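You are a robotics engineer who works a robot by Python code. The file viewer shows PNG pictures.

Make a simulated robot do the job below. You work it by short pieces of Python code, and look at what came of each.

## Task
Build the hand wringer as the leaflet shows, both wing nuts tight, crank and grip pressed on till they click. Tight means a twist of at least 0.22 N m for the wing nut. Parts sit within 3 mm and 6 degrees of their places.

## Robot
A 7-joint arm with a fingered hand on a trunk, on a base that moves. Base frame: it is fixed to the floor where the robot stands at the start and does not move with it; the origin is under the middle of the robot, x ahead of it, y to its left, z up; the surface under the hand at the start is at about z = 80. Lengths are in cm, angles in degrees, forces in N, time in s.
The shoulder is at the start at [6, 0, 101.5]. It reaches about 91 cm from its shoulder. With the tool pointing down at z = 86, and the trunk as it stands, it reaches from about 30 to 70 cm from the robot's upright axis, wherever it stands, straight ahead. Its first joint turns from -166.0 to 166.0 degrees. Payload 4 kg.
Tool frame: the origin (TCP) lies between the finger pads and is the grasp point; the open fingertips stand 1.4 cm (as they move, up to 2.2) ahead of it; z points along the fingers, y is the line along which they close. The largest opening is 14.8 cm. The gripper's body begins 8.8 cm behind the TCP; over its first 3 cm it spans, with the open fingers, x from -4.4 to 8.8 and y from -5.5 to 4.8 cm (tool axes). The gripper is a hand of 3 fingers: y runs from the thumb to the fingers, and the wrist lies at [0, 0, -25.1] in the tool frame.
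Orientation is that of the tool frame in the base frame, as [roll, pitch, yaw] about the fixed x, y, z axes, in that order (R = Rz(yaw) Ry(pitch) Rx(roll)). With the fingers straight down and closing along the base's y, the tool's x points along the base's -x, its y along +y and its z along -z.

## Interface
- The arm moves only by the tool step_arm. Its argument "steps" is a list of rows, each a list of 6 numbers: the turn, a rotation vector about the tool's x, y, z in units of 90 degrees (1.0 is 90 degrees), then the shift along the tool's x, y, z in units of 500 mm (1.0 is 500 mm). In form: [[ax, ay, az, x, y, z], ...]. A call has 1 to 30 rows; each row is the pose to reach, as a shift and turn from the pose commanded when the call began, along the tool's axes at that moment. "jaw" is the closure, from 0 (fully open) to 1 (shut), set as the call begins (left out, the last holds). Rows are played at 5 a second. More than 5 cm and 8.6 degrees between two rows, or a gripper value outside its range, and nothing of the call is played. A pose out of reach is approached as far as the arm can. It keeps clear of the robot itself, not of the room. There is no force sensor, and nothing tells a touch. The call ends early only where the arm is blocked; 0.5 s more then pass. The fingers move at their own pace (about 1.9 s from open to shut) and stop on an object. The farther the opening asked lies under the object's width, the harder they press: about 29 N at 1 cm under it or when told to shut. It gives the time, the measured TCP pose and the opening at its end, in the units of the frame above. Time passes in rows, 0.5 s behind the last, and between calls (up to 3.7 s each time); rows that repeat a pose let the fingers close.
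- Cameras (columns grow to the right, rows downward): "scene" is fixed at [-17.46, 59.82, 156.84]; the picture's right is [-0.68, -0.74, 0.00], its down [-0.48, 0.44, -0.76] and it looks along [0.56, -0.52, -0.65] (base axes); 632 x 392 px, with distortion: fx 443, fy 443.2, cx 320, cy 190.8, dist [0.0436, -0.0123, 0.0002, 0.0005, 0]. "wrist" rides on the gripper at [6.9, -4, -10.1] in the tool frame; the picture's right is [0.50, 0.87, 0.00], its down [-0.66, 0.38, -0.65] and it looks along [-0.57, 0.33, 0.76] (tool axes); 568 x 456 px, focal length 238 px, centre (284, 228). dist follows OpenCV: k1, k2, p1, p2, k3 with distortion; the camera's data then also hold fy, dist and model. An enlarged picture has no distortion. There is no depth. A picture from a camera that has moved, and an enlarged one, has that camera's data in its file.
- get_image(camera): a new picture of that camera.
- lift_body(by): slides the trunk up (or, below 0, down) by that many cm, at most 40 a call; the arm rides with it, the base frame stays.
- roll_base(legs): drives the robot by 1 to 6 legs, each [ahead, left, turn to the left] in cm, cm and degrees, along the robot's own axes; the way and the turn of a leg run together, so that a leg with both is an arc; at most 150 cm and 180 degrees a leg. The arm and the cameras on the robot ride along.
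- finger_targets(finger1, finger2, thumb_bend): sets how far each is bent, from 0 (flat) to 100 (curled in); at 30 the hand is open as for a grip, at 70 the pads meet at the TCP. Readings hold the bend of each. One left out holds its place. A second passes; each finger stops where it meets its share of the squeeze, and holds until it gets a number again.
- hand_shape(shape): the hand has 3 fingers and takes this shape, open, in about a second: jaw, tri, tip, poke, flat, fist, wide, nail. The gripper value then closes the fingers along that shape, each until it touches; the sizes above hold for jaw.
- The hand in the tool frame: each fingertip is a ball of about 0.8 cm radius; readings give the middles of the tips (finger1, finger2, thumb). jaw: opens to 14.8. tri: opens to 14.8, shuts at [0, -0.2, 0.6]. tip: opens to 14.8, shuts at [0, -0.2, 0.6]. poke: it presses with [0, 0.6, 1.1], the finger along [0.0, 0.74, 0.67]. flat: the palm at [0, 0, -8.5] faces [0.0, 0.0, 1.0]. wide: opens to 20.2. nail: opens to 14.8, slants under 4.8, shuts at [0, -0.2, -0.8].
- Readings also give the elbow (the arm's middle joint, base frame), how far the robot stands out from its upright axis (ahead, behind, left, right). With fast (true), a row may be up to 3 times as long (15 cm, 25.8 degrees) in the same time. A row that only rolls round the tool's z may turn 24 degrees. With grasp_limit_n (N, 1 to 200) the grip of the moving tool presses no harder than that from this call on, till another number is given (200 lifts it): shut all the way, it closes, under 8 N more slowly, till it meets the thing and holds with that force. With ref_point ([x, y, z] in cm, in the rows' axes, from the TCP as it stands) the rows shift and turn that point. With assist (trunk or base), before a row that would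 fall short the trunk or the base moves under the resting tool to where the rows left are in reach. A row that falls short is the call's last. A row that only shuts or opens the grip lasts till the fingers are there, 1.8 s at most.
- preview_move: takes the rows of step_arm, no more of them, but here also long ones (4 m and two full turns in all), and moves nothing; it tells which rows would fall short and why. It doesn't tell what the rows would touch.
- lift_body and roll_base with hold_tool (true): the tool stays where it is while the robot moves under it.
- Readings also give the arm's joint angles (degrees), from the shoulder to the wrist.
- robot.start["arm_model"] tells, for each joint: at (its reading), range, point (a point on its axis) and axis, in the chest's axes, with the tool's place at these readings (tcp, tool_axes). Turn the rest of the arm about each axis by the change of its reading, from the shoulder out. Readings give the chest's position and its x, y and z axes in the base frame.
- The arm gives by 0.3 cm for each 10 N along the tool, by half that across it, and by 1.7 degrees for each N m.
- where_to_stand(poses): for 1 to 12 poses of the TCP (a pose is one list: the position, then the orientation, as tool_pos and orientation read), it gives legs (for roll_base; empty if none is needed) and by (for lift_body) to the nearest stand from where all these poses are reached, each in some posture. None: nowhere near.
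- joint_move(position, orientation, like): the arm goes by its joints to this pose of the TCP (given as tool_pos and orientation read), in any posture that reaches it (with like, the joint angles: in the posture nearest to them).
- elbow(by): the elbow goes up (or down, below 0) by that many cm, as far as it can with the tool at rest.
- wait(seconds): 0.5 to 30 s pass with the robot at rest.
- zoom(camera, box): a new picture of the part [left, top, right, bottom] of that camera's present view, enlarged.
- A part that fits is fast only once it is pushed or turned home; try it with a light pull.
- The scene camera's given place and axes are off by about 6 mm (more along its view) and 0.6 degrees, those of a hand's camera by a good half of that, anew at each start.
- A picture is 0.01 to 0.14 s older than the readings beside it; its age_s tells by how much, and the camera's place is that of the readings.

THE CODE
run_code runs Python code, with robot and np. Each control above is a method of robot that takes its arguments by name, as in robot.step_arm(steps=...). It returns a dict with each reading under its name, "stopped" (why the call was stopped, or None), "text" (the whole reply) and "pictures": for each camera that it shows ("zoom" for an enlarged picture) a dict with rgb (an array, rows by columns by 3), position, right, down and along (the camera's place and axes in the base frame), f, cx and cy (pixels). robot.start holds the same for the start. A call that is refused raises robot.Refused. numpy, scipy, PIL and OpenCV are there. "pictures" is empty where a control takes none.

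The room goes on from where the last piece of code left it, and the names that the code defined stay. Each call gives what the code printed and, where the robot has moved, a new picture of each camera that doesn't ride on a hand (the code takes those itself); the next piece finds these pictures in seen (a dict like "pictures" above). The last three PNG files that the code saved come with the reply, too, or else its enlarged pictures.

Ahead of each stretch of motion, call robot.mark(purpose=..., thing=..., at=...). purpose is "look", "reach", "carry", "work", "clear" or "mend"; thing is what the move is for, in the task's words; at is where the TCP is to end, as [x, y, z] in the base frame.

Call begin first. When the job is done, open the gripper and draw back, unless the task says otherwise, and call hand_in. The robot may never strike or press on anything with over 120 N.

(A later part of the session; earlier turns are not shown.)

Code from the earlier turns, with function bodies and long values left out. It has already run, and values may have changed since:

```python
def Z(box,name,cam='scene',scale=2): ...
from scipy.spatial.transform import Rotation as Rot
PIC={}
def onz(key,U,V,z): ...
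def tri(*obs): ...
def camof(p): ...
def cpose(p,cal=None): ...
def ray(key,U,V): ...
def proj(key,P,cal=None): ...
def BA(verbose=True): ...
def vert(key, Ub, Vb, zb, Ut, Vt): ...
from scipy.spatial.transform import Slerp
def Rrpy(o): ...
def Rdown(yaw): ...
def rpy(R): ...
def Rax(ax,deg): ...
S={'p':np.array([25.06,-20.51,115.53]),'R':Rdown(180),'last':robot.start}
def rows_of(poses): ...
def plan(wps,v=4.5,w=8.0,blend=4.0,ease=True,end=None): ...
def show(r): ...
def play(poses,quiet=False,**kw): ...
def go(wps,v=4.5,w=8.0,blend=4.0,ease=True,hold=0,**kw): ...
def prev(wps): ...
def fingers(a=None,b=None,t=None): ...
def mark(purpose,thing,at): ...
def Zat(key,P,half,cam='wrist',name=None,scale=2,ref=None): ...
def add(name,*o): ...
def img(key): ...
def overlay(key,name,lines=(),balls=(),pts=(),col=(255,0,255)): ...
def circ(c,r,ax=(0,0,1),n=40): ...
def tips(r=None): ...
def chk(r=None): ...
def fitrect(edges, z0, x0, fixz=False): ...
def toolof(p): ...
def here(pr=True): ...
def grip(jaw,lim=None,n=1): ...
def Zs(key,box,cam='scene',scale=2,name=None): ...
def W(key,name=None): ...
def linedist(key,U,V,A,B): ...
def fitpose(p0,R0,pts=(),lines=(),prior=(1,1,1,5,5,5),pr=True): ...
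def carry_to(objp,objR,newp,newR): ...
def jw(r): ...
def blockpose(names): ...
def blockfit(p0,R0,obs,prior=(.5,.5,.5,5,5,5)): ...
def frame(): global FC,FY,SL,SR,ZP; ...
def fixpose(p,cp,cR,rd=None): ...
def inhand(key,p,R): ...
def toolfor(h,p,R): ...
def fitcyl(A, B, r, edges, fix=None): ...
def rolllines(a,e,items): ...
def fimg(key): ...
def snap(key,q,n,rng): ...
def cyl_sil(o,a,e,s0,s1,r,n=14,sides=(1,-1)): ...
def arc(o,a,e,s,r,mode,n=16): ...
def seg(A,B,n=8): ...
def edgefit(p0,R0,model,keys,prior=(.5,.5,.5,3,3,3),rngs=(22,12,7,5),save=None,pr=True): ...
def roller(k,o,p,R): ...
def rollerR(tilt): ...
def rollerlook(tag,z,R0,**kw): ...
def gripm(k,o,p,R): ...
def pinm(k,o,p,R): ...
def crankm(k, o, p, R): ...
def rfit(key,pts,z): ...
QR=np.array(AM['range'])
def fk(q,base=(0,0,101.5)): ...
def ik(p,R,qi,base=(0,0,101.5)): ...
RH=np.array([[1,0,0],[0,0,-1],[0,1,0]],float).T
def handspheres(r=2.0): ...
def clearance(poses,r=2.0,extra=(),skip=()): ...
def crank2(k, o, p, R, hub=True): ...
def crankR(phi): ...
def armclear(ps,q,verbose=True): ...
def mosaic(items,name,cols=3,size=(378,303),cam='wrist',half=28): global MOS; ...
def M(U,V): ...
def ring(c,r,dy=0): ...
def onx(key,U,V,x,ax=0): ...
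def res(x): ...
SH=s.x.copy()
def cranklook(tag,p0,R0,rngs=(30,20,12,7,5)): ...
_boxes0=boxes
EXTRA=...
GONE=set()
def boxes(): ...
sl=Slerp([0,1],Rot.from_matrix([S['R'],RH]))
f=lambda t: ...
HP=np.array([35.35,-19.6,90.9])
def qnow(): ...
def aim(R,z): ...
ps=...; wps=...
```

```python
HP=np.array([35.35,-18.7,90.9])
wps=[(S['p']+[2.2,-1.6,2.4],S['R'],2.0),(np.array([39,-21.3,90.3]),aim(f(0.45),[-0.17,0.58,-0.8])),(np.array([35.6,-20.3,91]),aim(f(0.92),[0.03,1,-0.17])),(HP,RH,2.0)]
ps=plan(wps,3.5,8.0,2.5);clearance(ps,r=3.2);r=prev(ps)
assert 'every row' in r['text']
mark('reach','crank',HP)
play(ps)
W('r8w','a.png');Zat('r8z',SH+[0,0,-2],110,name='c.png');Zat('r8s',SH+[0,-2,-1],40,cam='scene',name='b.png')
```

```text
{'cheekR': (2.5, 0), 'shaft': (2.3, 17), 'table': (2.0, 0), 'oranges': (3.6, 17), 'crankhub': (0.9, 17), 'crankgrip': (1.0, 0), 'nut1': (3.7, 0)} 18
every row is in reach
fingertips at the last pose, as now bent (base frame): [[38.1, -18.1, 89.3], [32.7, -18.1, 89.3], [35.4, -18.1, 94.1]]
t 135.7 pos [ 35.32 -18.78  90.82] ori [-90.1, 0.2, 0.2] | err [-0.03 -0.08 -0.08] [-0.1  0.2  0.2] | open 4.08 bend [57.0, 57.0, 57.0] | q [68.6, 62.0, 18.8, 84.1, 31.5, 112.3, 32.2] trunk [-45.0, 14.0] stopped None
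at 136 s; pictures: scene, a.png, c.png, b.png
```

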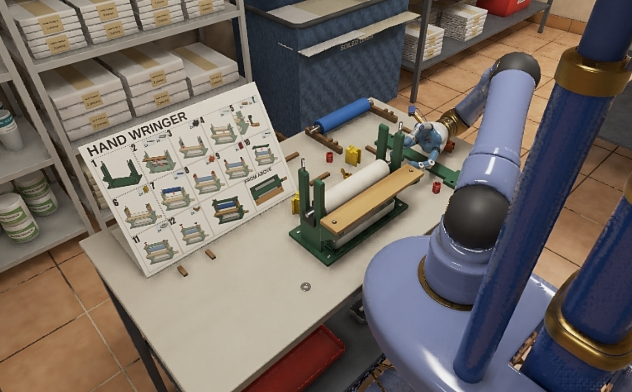

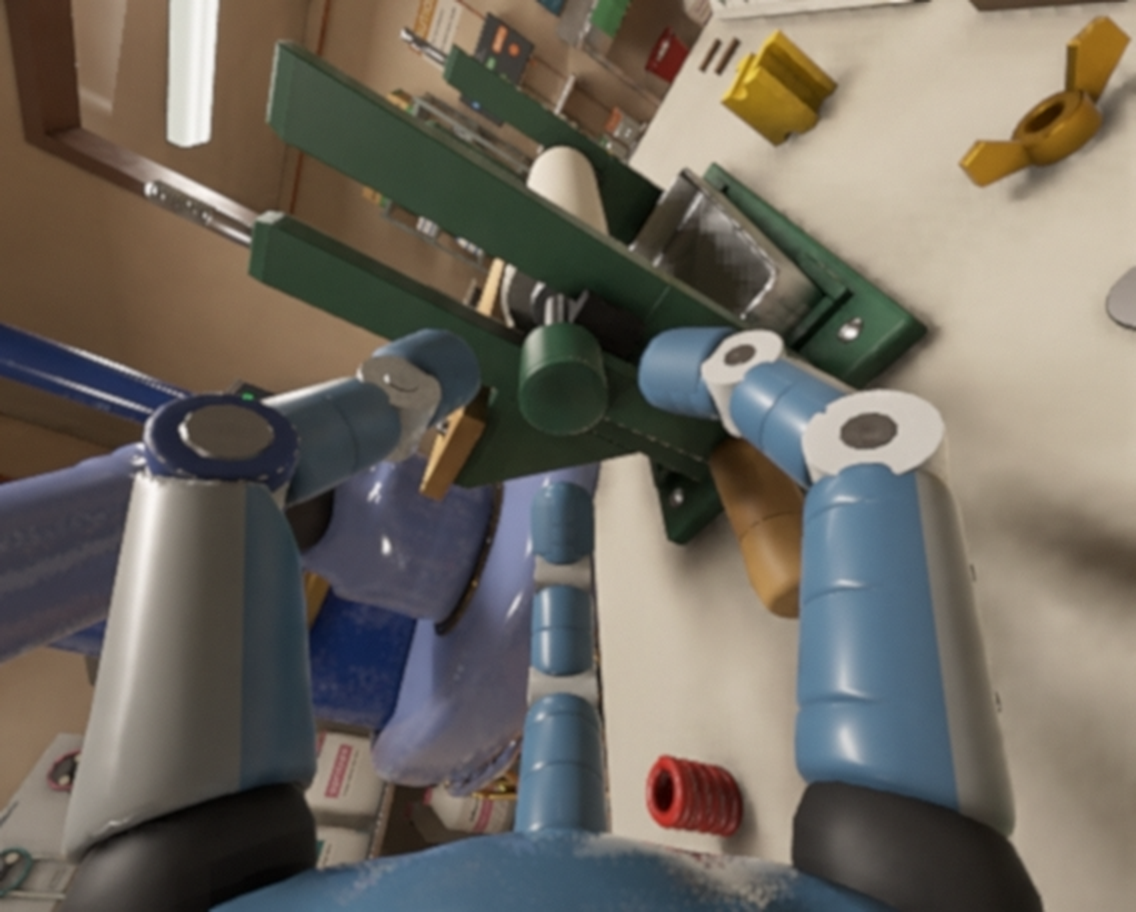

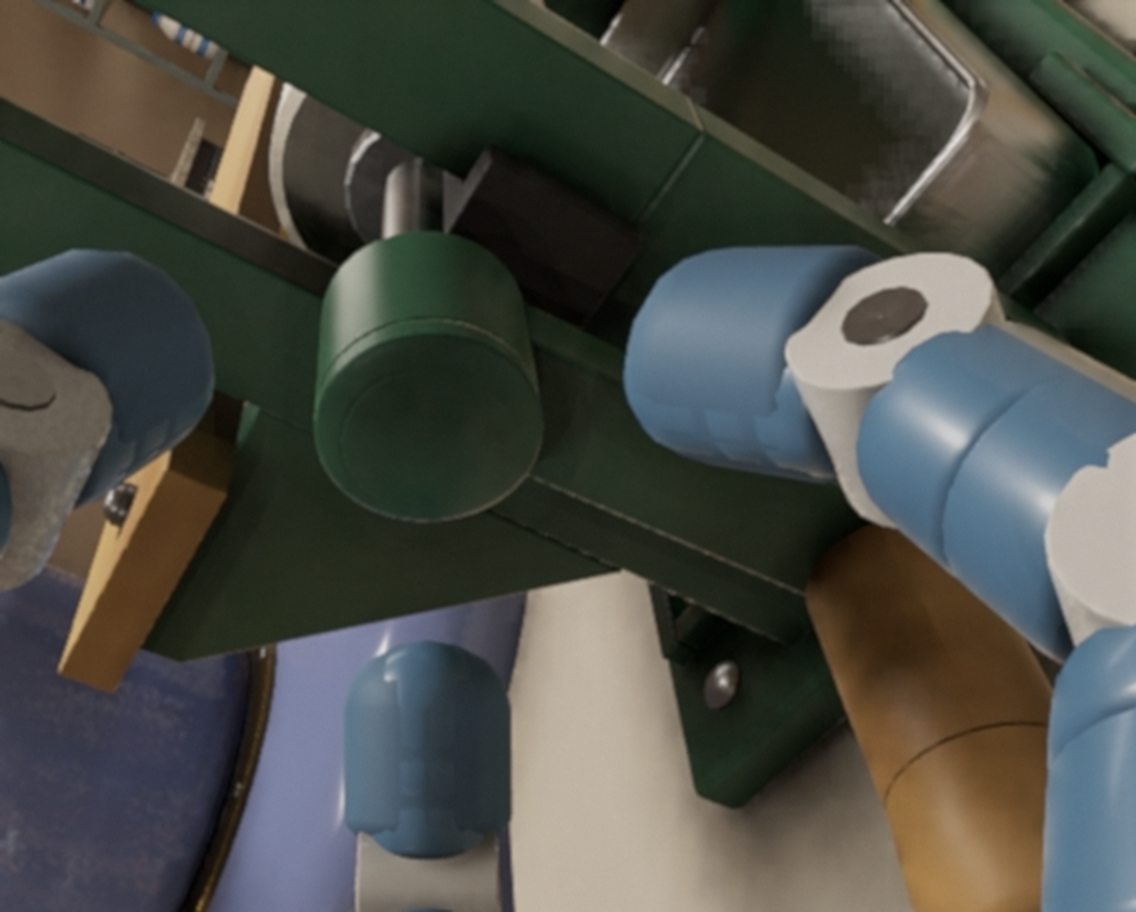

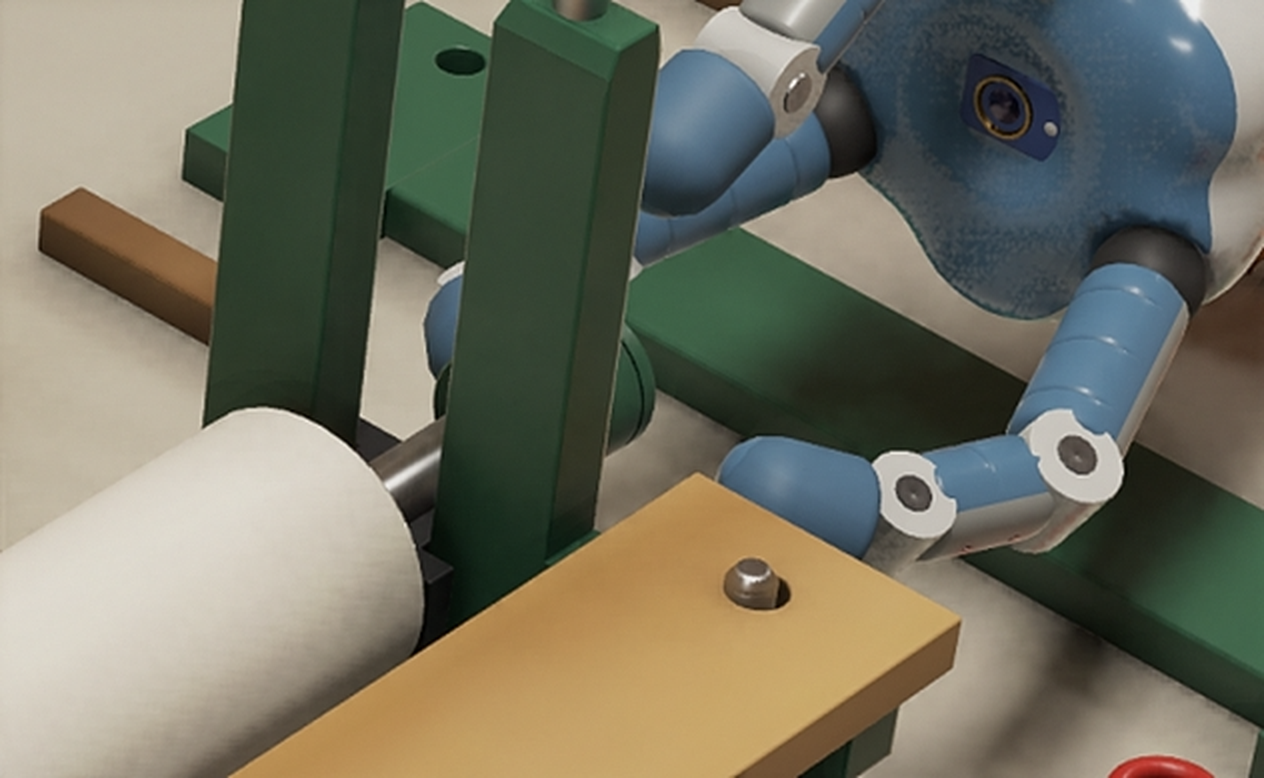

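```python
def hubm(k,o,p,R):
    e=R[:,2];X=lambda *v:p+R@np.array(v,float);g=X(7.62,0,1.0)
    m=cyl_sil(o,p,e,0.3,2.1,1.3,6)+arc(o,p,e,2.1,1.3,'near',10)
    if camof(PIC[k])=='wrist': m+=arc(o,p,e,0.08,1.3,'near',12)+arc(o,p,e,2.3,1.28,'far',12)+cyl_sil(o,g,e,0.3,3.5,1.2,7)[:]+arc(o,g,e,3.66,1.2,'near',8)
    else: m=arc(o,p,e,2.1,1.3,'near',14)[0:]+arc(o,p,e,2.3,1.28,'near',14)
    return m
c12,cR12=edgefit(np.array([35.35,-14.5,90.9]),crankR(90),hubm,['r8z'],prior=(.1,.4,.1,2,5,2),rngs=(25,15,8,5),save=['a.png']);print(cR12)
def hubring(key,name,c):
    overlay(key,name,lines=[ring(c,1.3,-0.08),ring(c,1.3,-2.1),ring([35.35,0,90.9],0.59,-13.14),ring([35.35,0,90.9],1.15,-10.45),ring([35.35,0,90.9],2.39,-9.8)])
hubring('r8s','b.png',c12);hubring('r8z','c.png',c12)
Zat('r8l',np.array([35.3,13,90.7]),25,cam='scene')
```

```text
pos [ 35.47 -14.81  91.  ] rpy [-174.53   86.76   94.84] delta [ 0.12 -0.31  0.1   3.23  0.29 -0.63] sd [0.02 0.03 0.02 0.36 0.17 0.36] n 62 inl 58
[[-0.    1.   -0.01]
 [ 0.06 -0.01 -1.  ]
 [-1.   -0.01 -0.06]]
at 136 s; pictures: a.png, b.png, c.png
```

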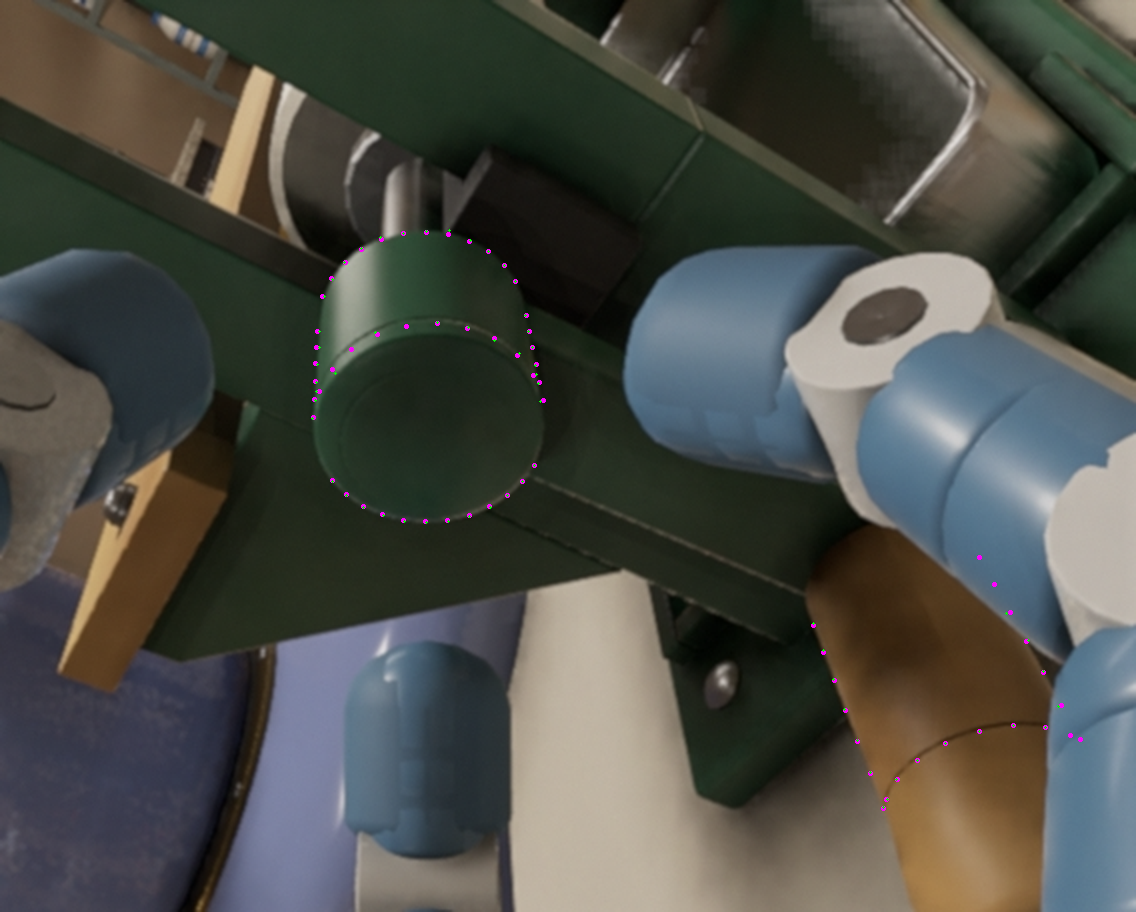

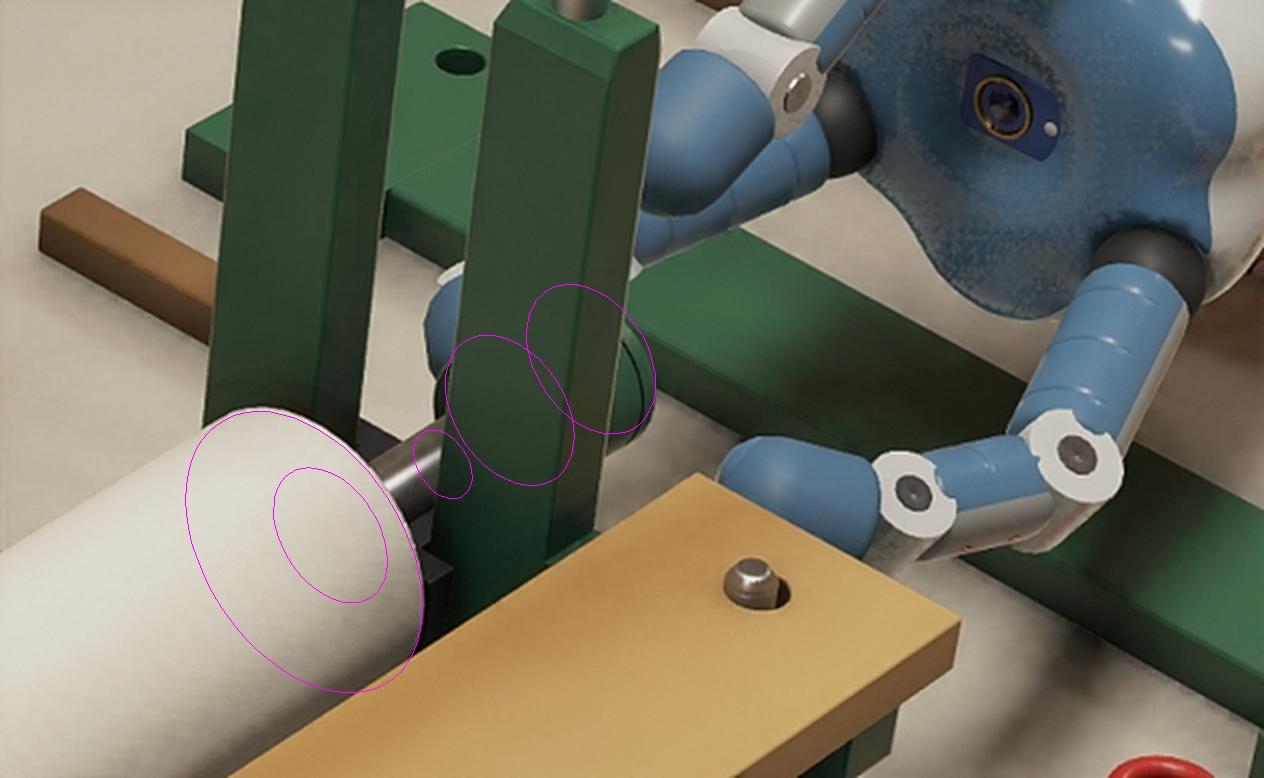

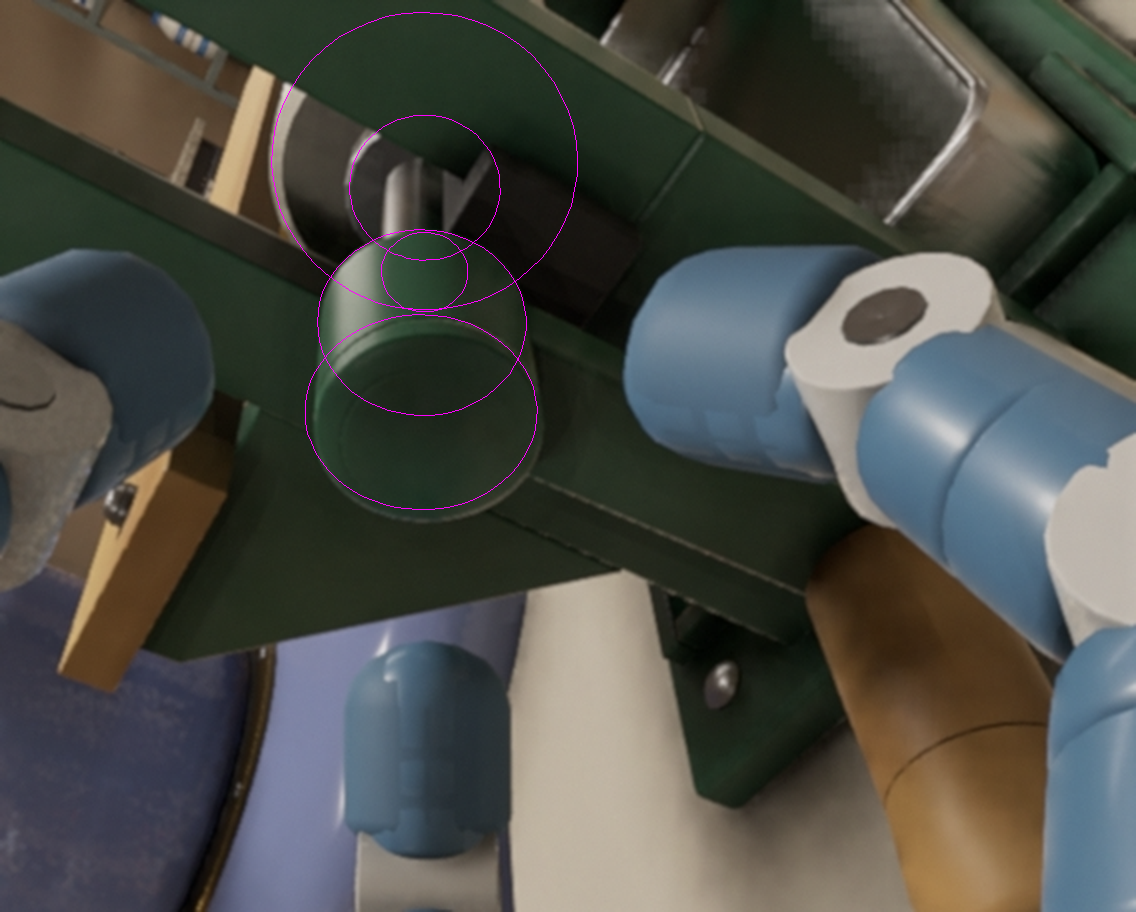

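```python
p=np.array([35.42,-16.5,90.96])
mark('reach','crank',p)
go([(p,RH)],v=1.2,grasp_limit_n=29)
fingers(66,66,66)
W('r9w','a.png');Zat('r9z',SH+[0,0,-2],110,name='c.png');Zat('r9s',SH+[0,-2,-1],40,cam='scene',name='b.png')
```

```text
t 136.6 pos [ 35.36 -16.6   90.92] ori [-90.1, 0.1, 0.2] | err [-0.06 -0.1  -0.04] [-0.1  0.1  0.2] | open 4.08 bend [57.0, 57.0, 57.0] | q [69.1, 60.2, 20.6, 89.4, 31.4, 108.5, 31.7] trunk [-45.0, 14.0] stopped None
t 137.9 pos [ 35.37 -16.6   90.95] ori [-90.1, 0.1, 0.2] | err [-0.05 -0.1  -0.01] [-0.1  0.1  0.2] | open 1.53 bend [64.0, 64.0, 66.0] | q [69.1, 60.2, 20.6, 89.3, 31.5, 108.6, 31.7] trunk [-45.0, 14.0] stopped None
tips [[1.55, 0.88, 0.68], [-1.61, 0.91, 0.74], [-0.05, -1.71, 0.69]]
at 138 s; pictures: scene, a.png, c.png, b.png
```

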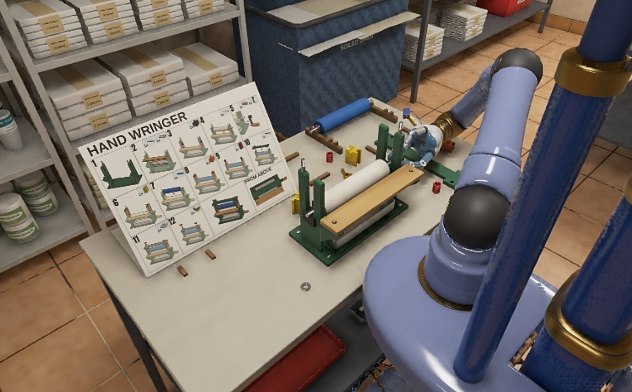

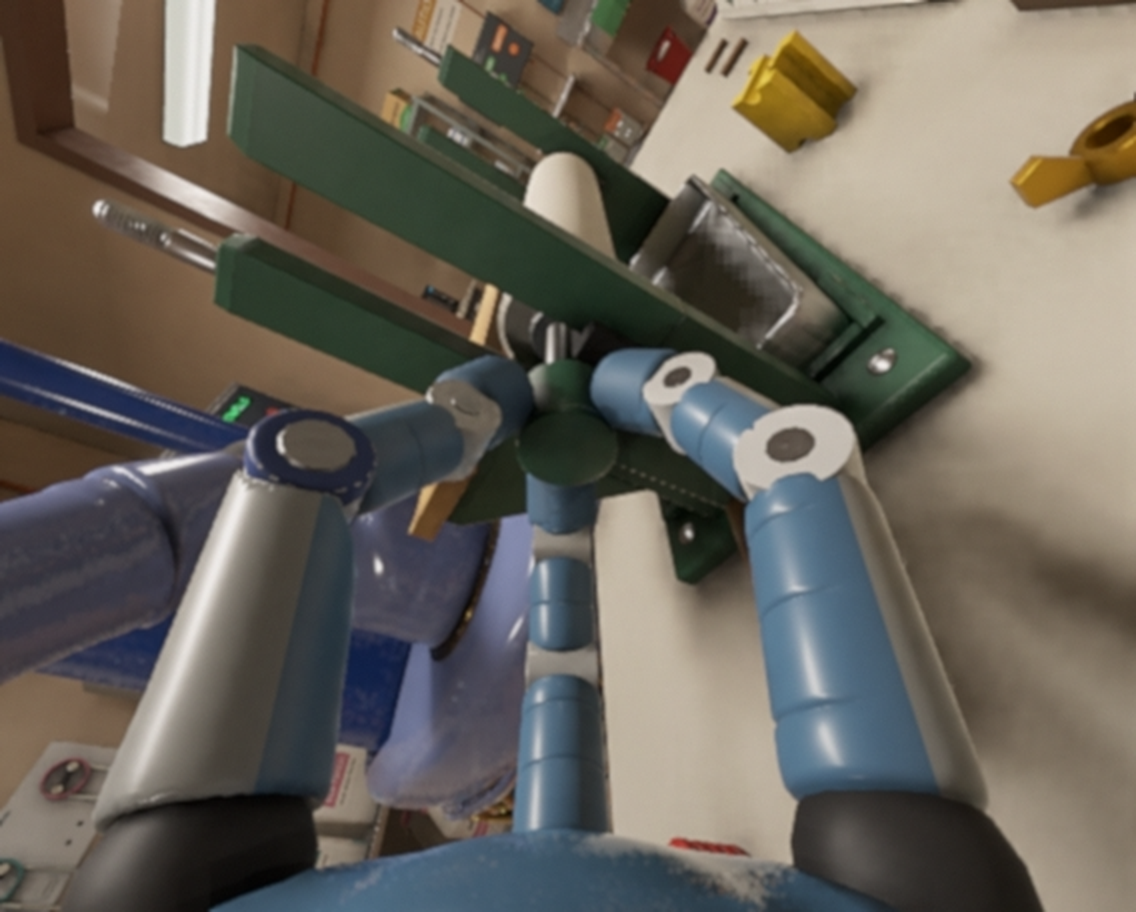

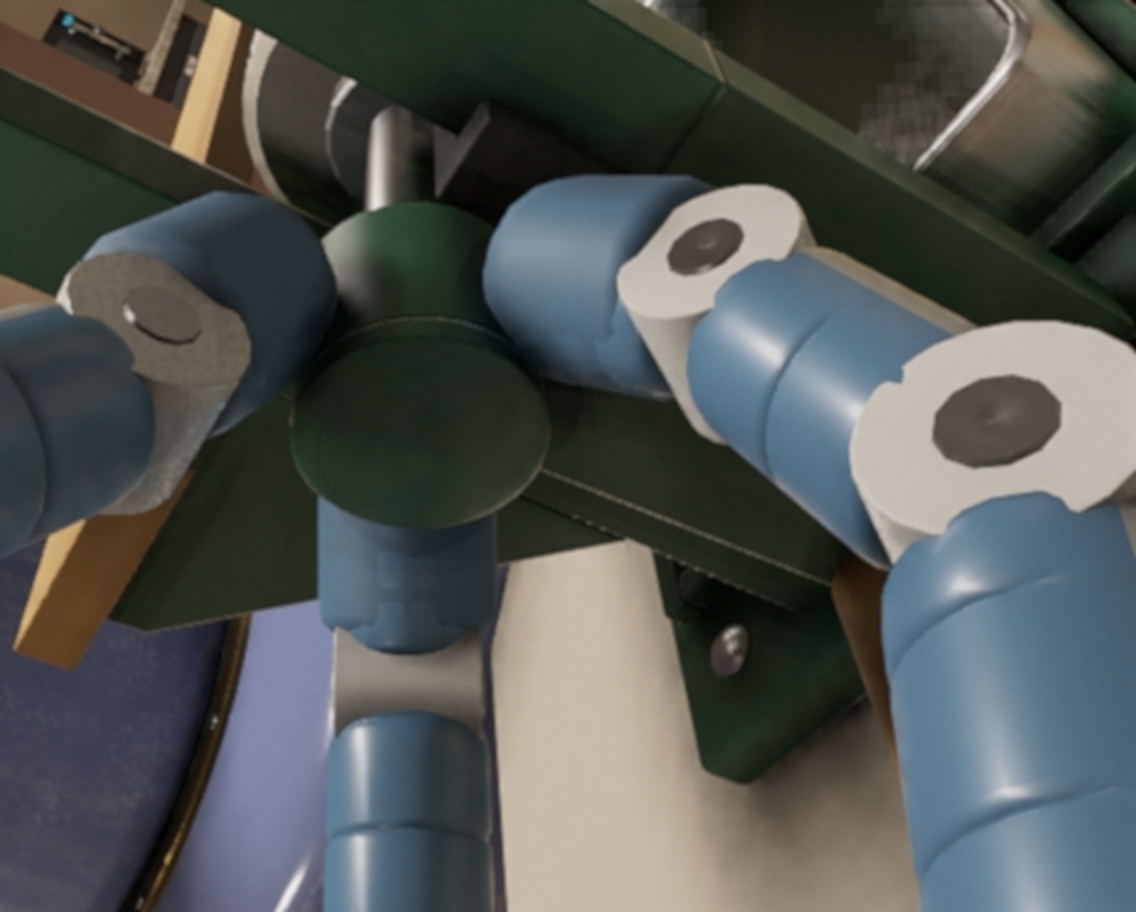

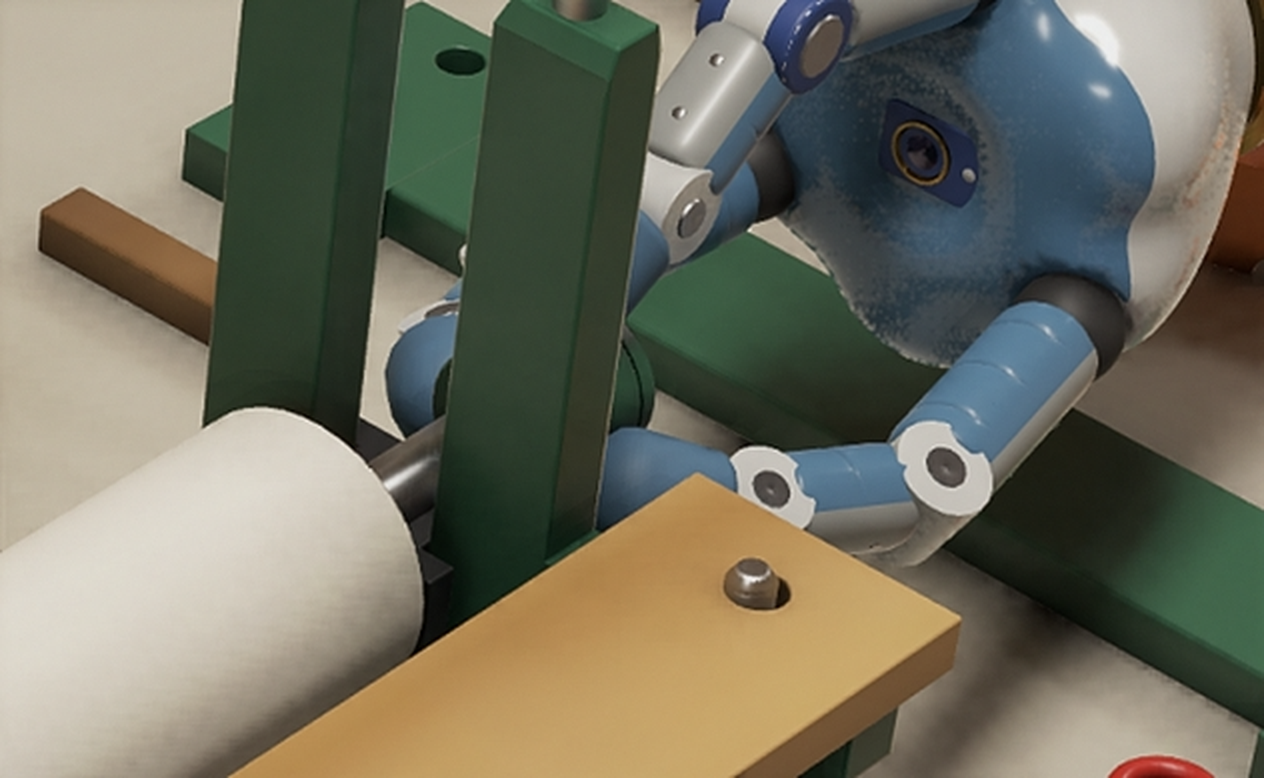

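```python
p=S['p']+[0,1.75,0]
mark('work','crank',p)
go([(p,RH)],v=0.4)
Zat('raz',SH+[0,0,-2],110,name='c.png');Zat('ras',SH+[0,-2,-1],40,cam='scene',name='b.png');Zat('ral',np.array([35.3,13,90.7]),25,cam='scene',name='a.png')
print(S['last']['fingertips'])
```

```text
t 139.6 pos [ 35.53 -15.18  90.92] ori [-90.0, 0.2, 0.1] | err [ 0.11 -0.43 -0.04] [-0.   0.2  0.1] | open 1.61 bend [64.0, 64.0, 64.0] | q [68.7, 59.0, 20.9, 92.7, 32.1, 106.3, 30.9] trunk [-45.0, 14.0] stopped None
[[1.51, 0.88, 0.66], [-1.58, 0.84, 0.57], [0.0, -1.83, 0.55]]
at 140 s; pictures: scene, c.png, b.png, a.png
```

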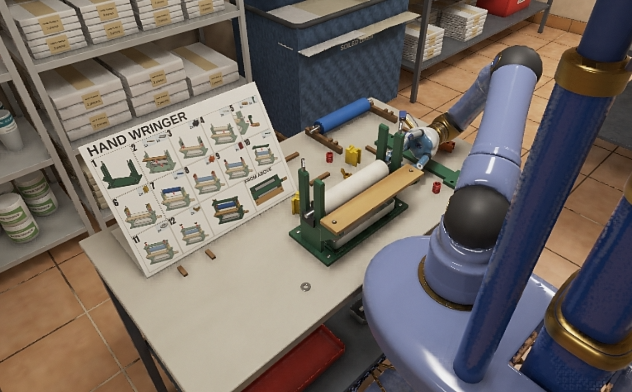

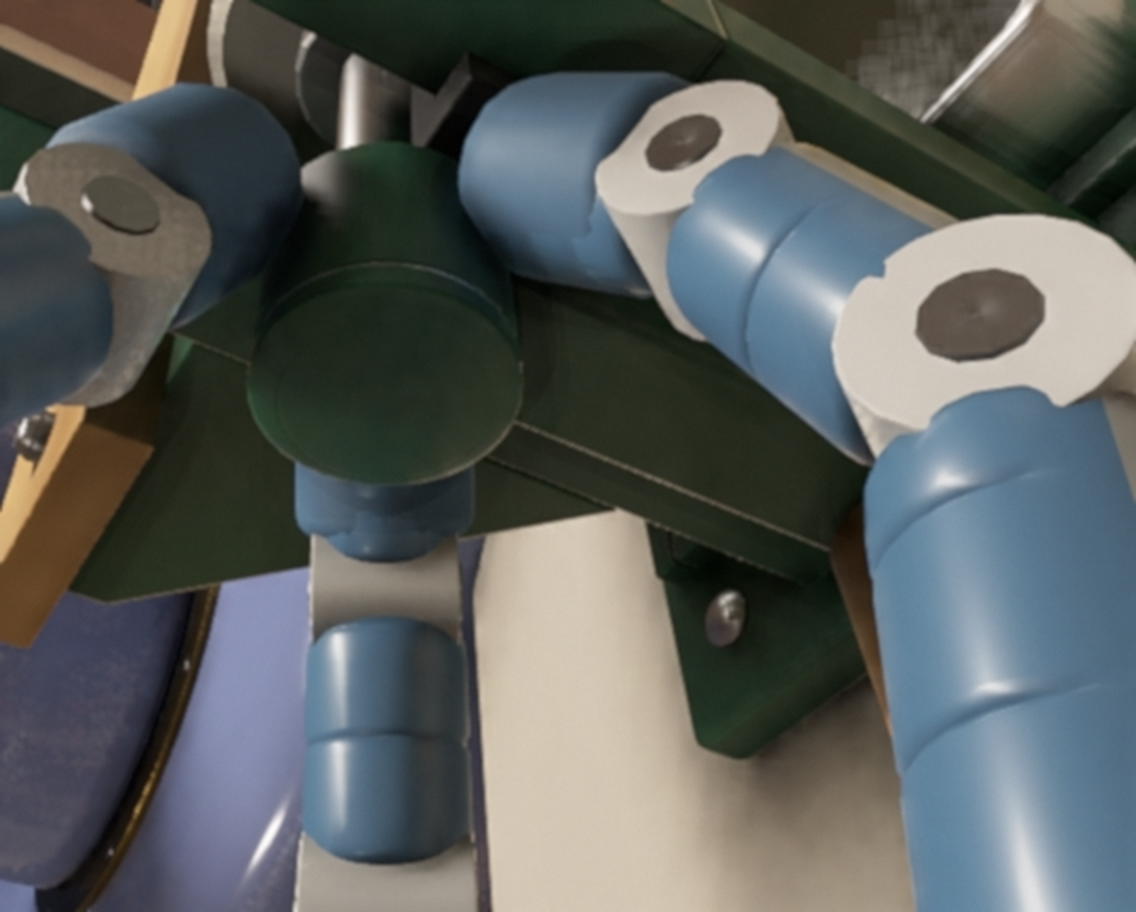

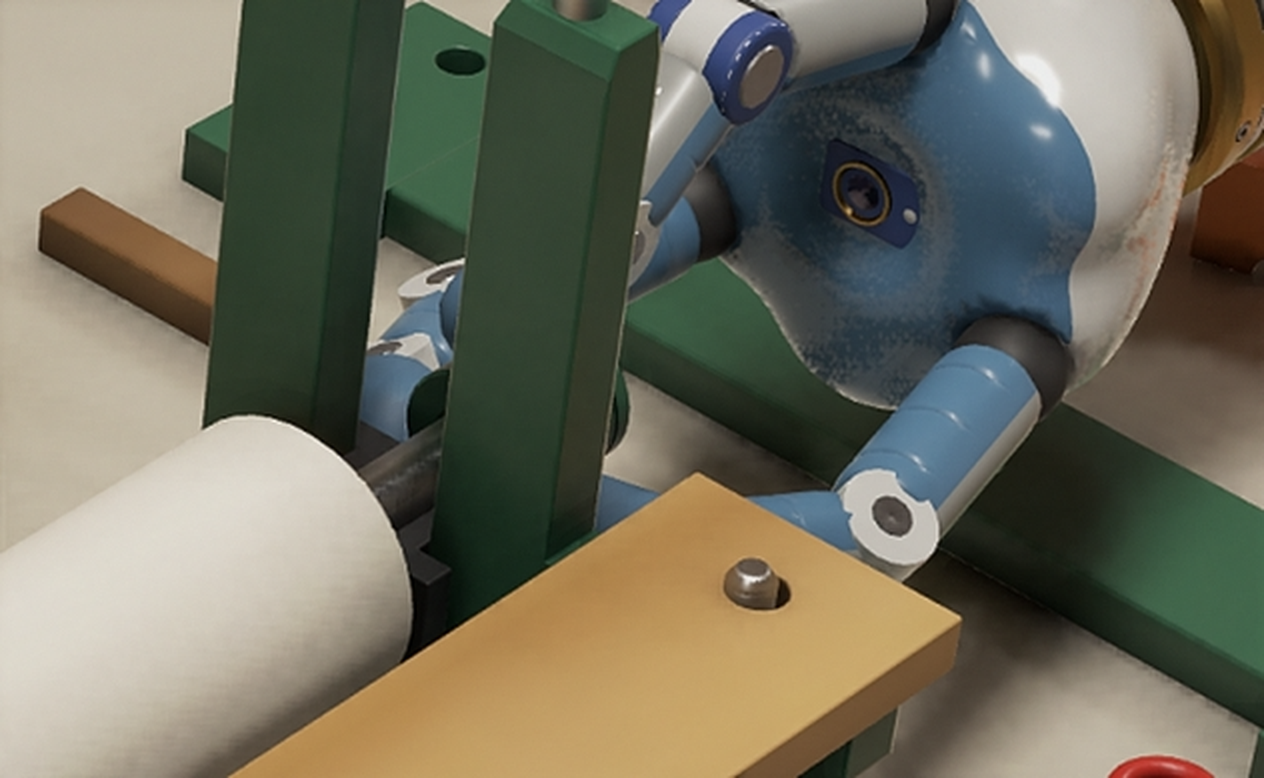

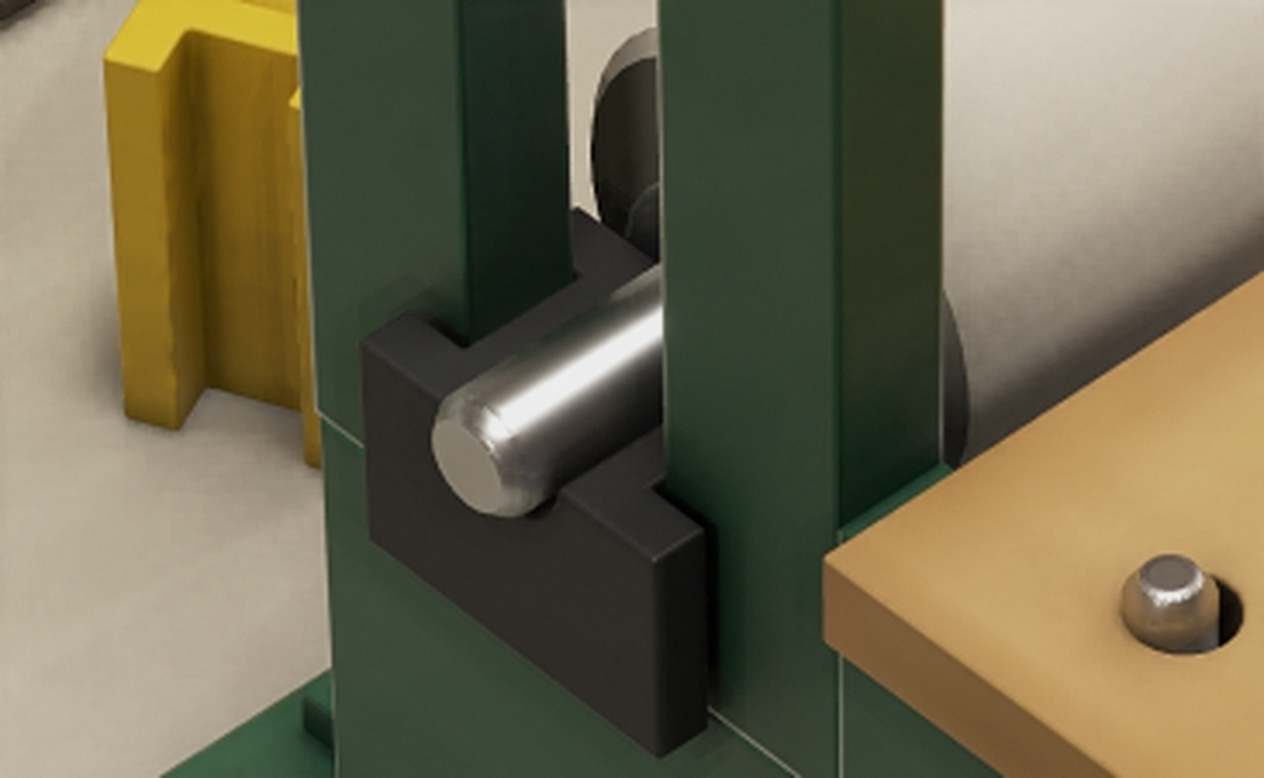

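```python
fingers(70,70,70)
p=S['p']+[0,0.7,0]
go([(p,RH)],v=0.3)
Zat('rbz',SH+[0,0,-2],110,name='c.png');Zat('rbs',SH+[0,-2,-1],40,cam='scene',name='b.png');Zat('rbl',np.array([35.3,13,90.7]),25,cam='scene',name='a.png')
print(S['last']['fingertips'])
```

```text
t 140.5 pos [ 35.37 -15.38  91.14] ori [-90.0, 0.0, -0.1] | err [-0.05 -0.63  0.18] [ 0.  -0.  -0.1] | open 1.51 bend [63.0, 63.0, 68.0] | q [68.7, 59.1, 20.9, 92.4, 32.1, 106.6, 31.0] trunk [-45.0, 14.0] stopped None
tips [[1.5, 0.91, 1.02], [-1.64, 0.96, 0.91], [0.04, -1.65, 0.89]]
t 141.4 pos [ 35.49 -14.93  91.01] ori [-90.1, 0.1, -0.2] | err [ 0.07 -0.88  0.05] [-0.1  0.1 -0.2] | open 1.43 bend [63.0, 63.0, 69.0] | q [68.7, 58.5, 20.9, 93.3, 32.3, 105.9, 30.8] trunk [-45.0, 14.0] stopped None
[[1.5, 0.91, 1.02], [-1.8, 1.0, 0.98], [-0.05, -1.62, 0.88]]
at 141 s; pictures: scene, c.png, b.png, a.png
```

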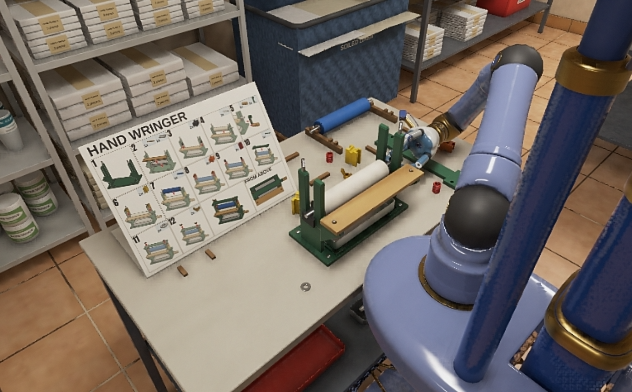

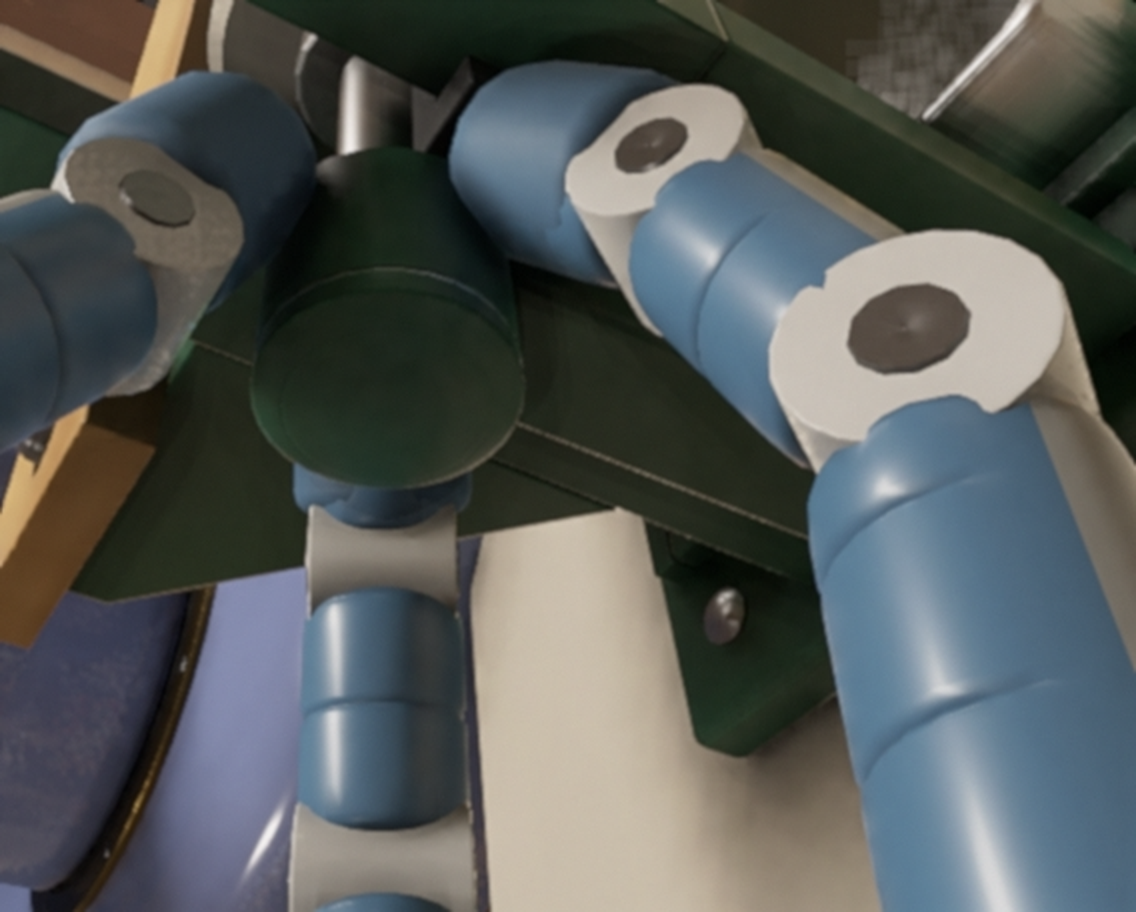

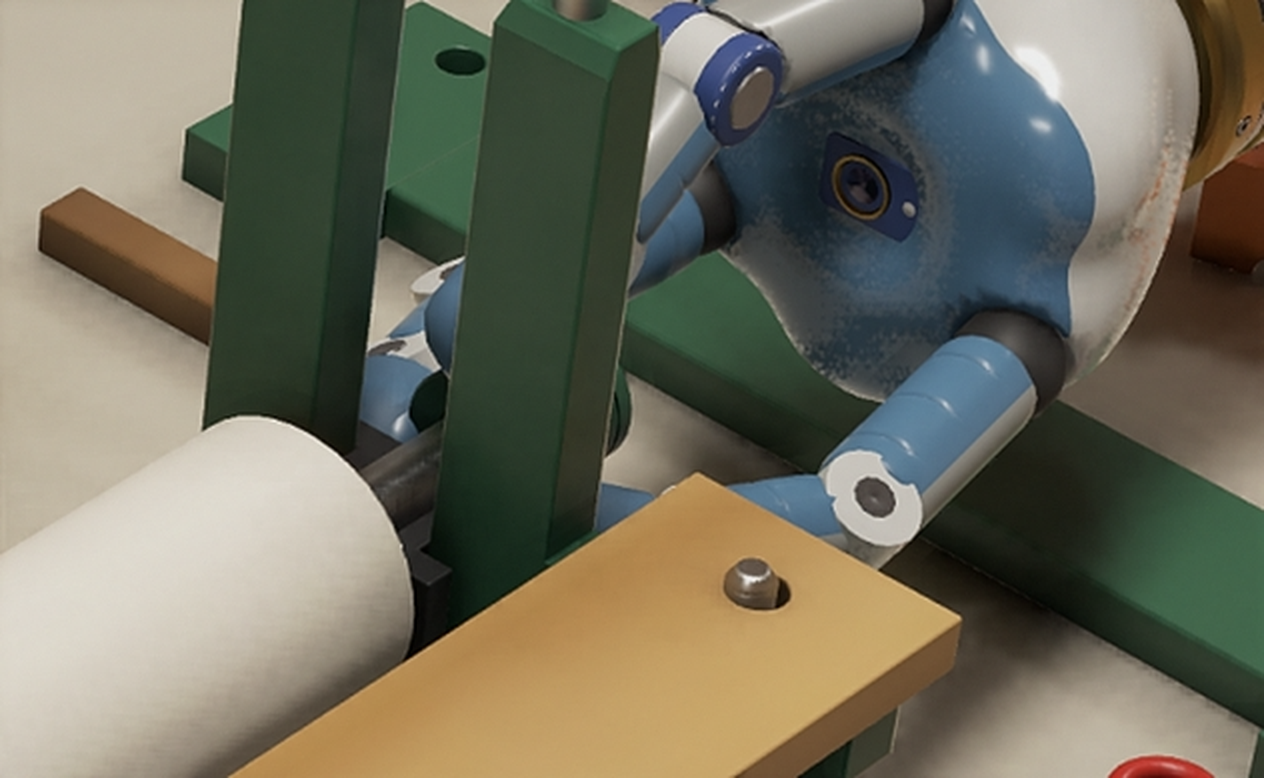

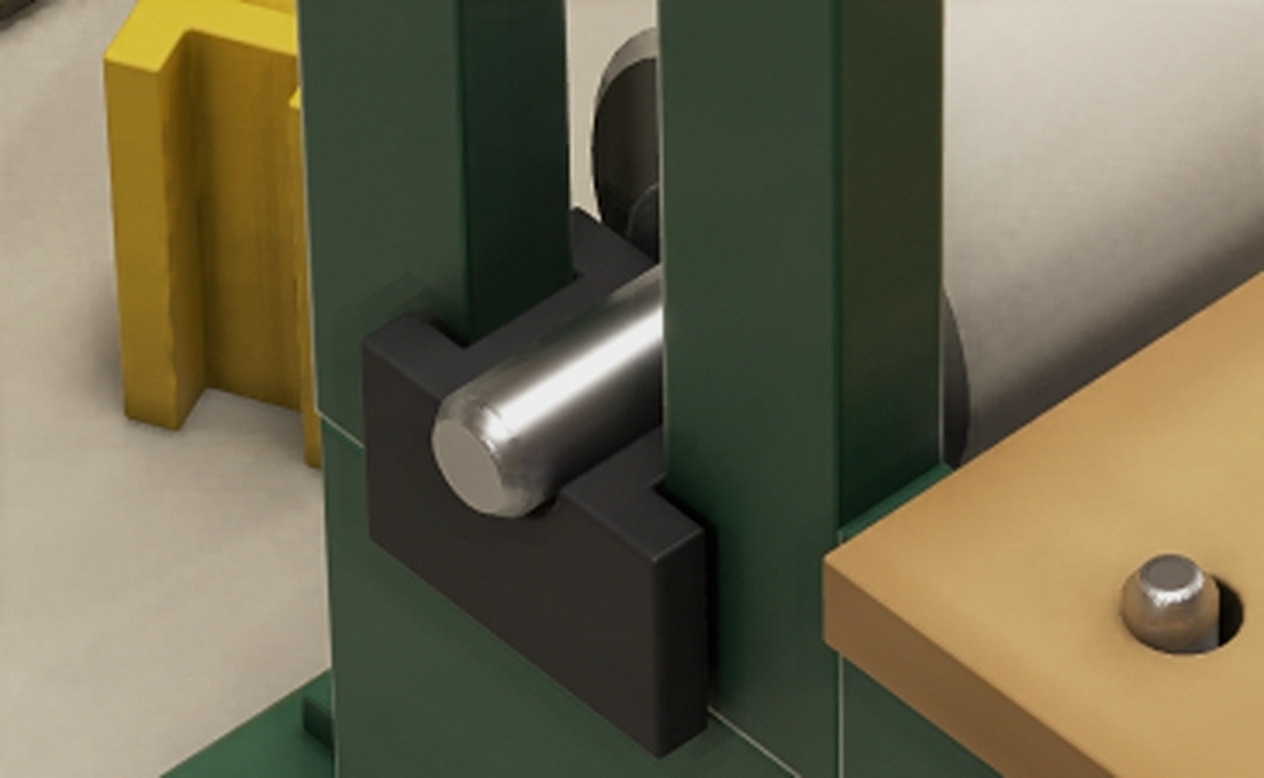

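```python
mark('work','crank',[35.38,-16.3,90.92])
p=np.array([35.38,-18.4,90.93])
go([(S['p']+[0,-0.8,0],RH)],v=0.8,ease=False)
fingers(60,60,60)
go([(p,RH)],v=1.6)
fingers(70,70,70)
Zat('rcz',SH+[0,0,-2],110,name='c.png');Zat('rcs',SH+[0,-2,-1],40,cam='scene',name='b.png');Zat('rcl',np.array([35.3,13,90.7]),25,cam='scene',name='a.png')
```

```text
t 142.2 pos [ 35.45 -15.03  91.09] ori [-90.1, 0.1, 0.0] | err [ 0.03 -0.18  0.13] [-0.1  0.1  0. ] | open 1.42 bend [63.0, 62.0, 69.0] | q [68.6, 58.7, 20.8, 92.8, 32.2, 106.4, 31.0] trunk [-45.0, 14.0] stopped None
t 143.5 pos [ 35.4  -14.79  90.94] ori [-90.1, 0.0, 0.0] | err [-0.02  0.06 -0.02] [-0.1  0.   0. ] | open 3.12 bend [60.0, 60.0, 60.0] | q [68.6, 58.7, 20.9, 93.1, 32.2, 106.1, 30.7] trunk [-45.0, 14.0] stopped None
tips [[2.18, 1.35, 0.61], [-2.19, 1.36, 0.62], [0.02, -2.67, 0.54]]
t 144.6 pos [ 35.43 -18.51  90.81] ori [-90.3, 0.1, 0.1] | err [ 0.05 -0.11 -0.12] [-0.3  0.1  0.1] | open 3.09 bend [60.0, 60.0, 60.0] | q [69.1, 61.8, 19.7, 84.9, 31.3, 111.4, 32.4] trunk [-45.0, 14.0] stopped None
t 145.5 pos [ 35.42 -18.46  90.81] ori [-90.0, 0.0, 0.1] | err [ 0.04 -0.06 -0.12] [0.  0.  0.1] | open 0.01 bend [69.0, 69.0, 70.0] | q [69.1, 61.8, 19.7, 85.0, 31.3, 111.4, 32.4] trunk [-45.0, 14.0] stopped None
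tips [[0.82, 0.53, 0.63], [-0.8, 0.55, 0.63], [0.0, -0.75, 0.53]]
at 146 s; pictures: scene, c.png, b.png, a.png
```

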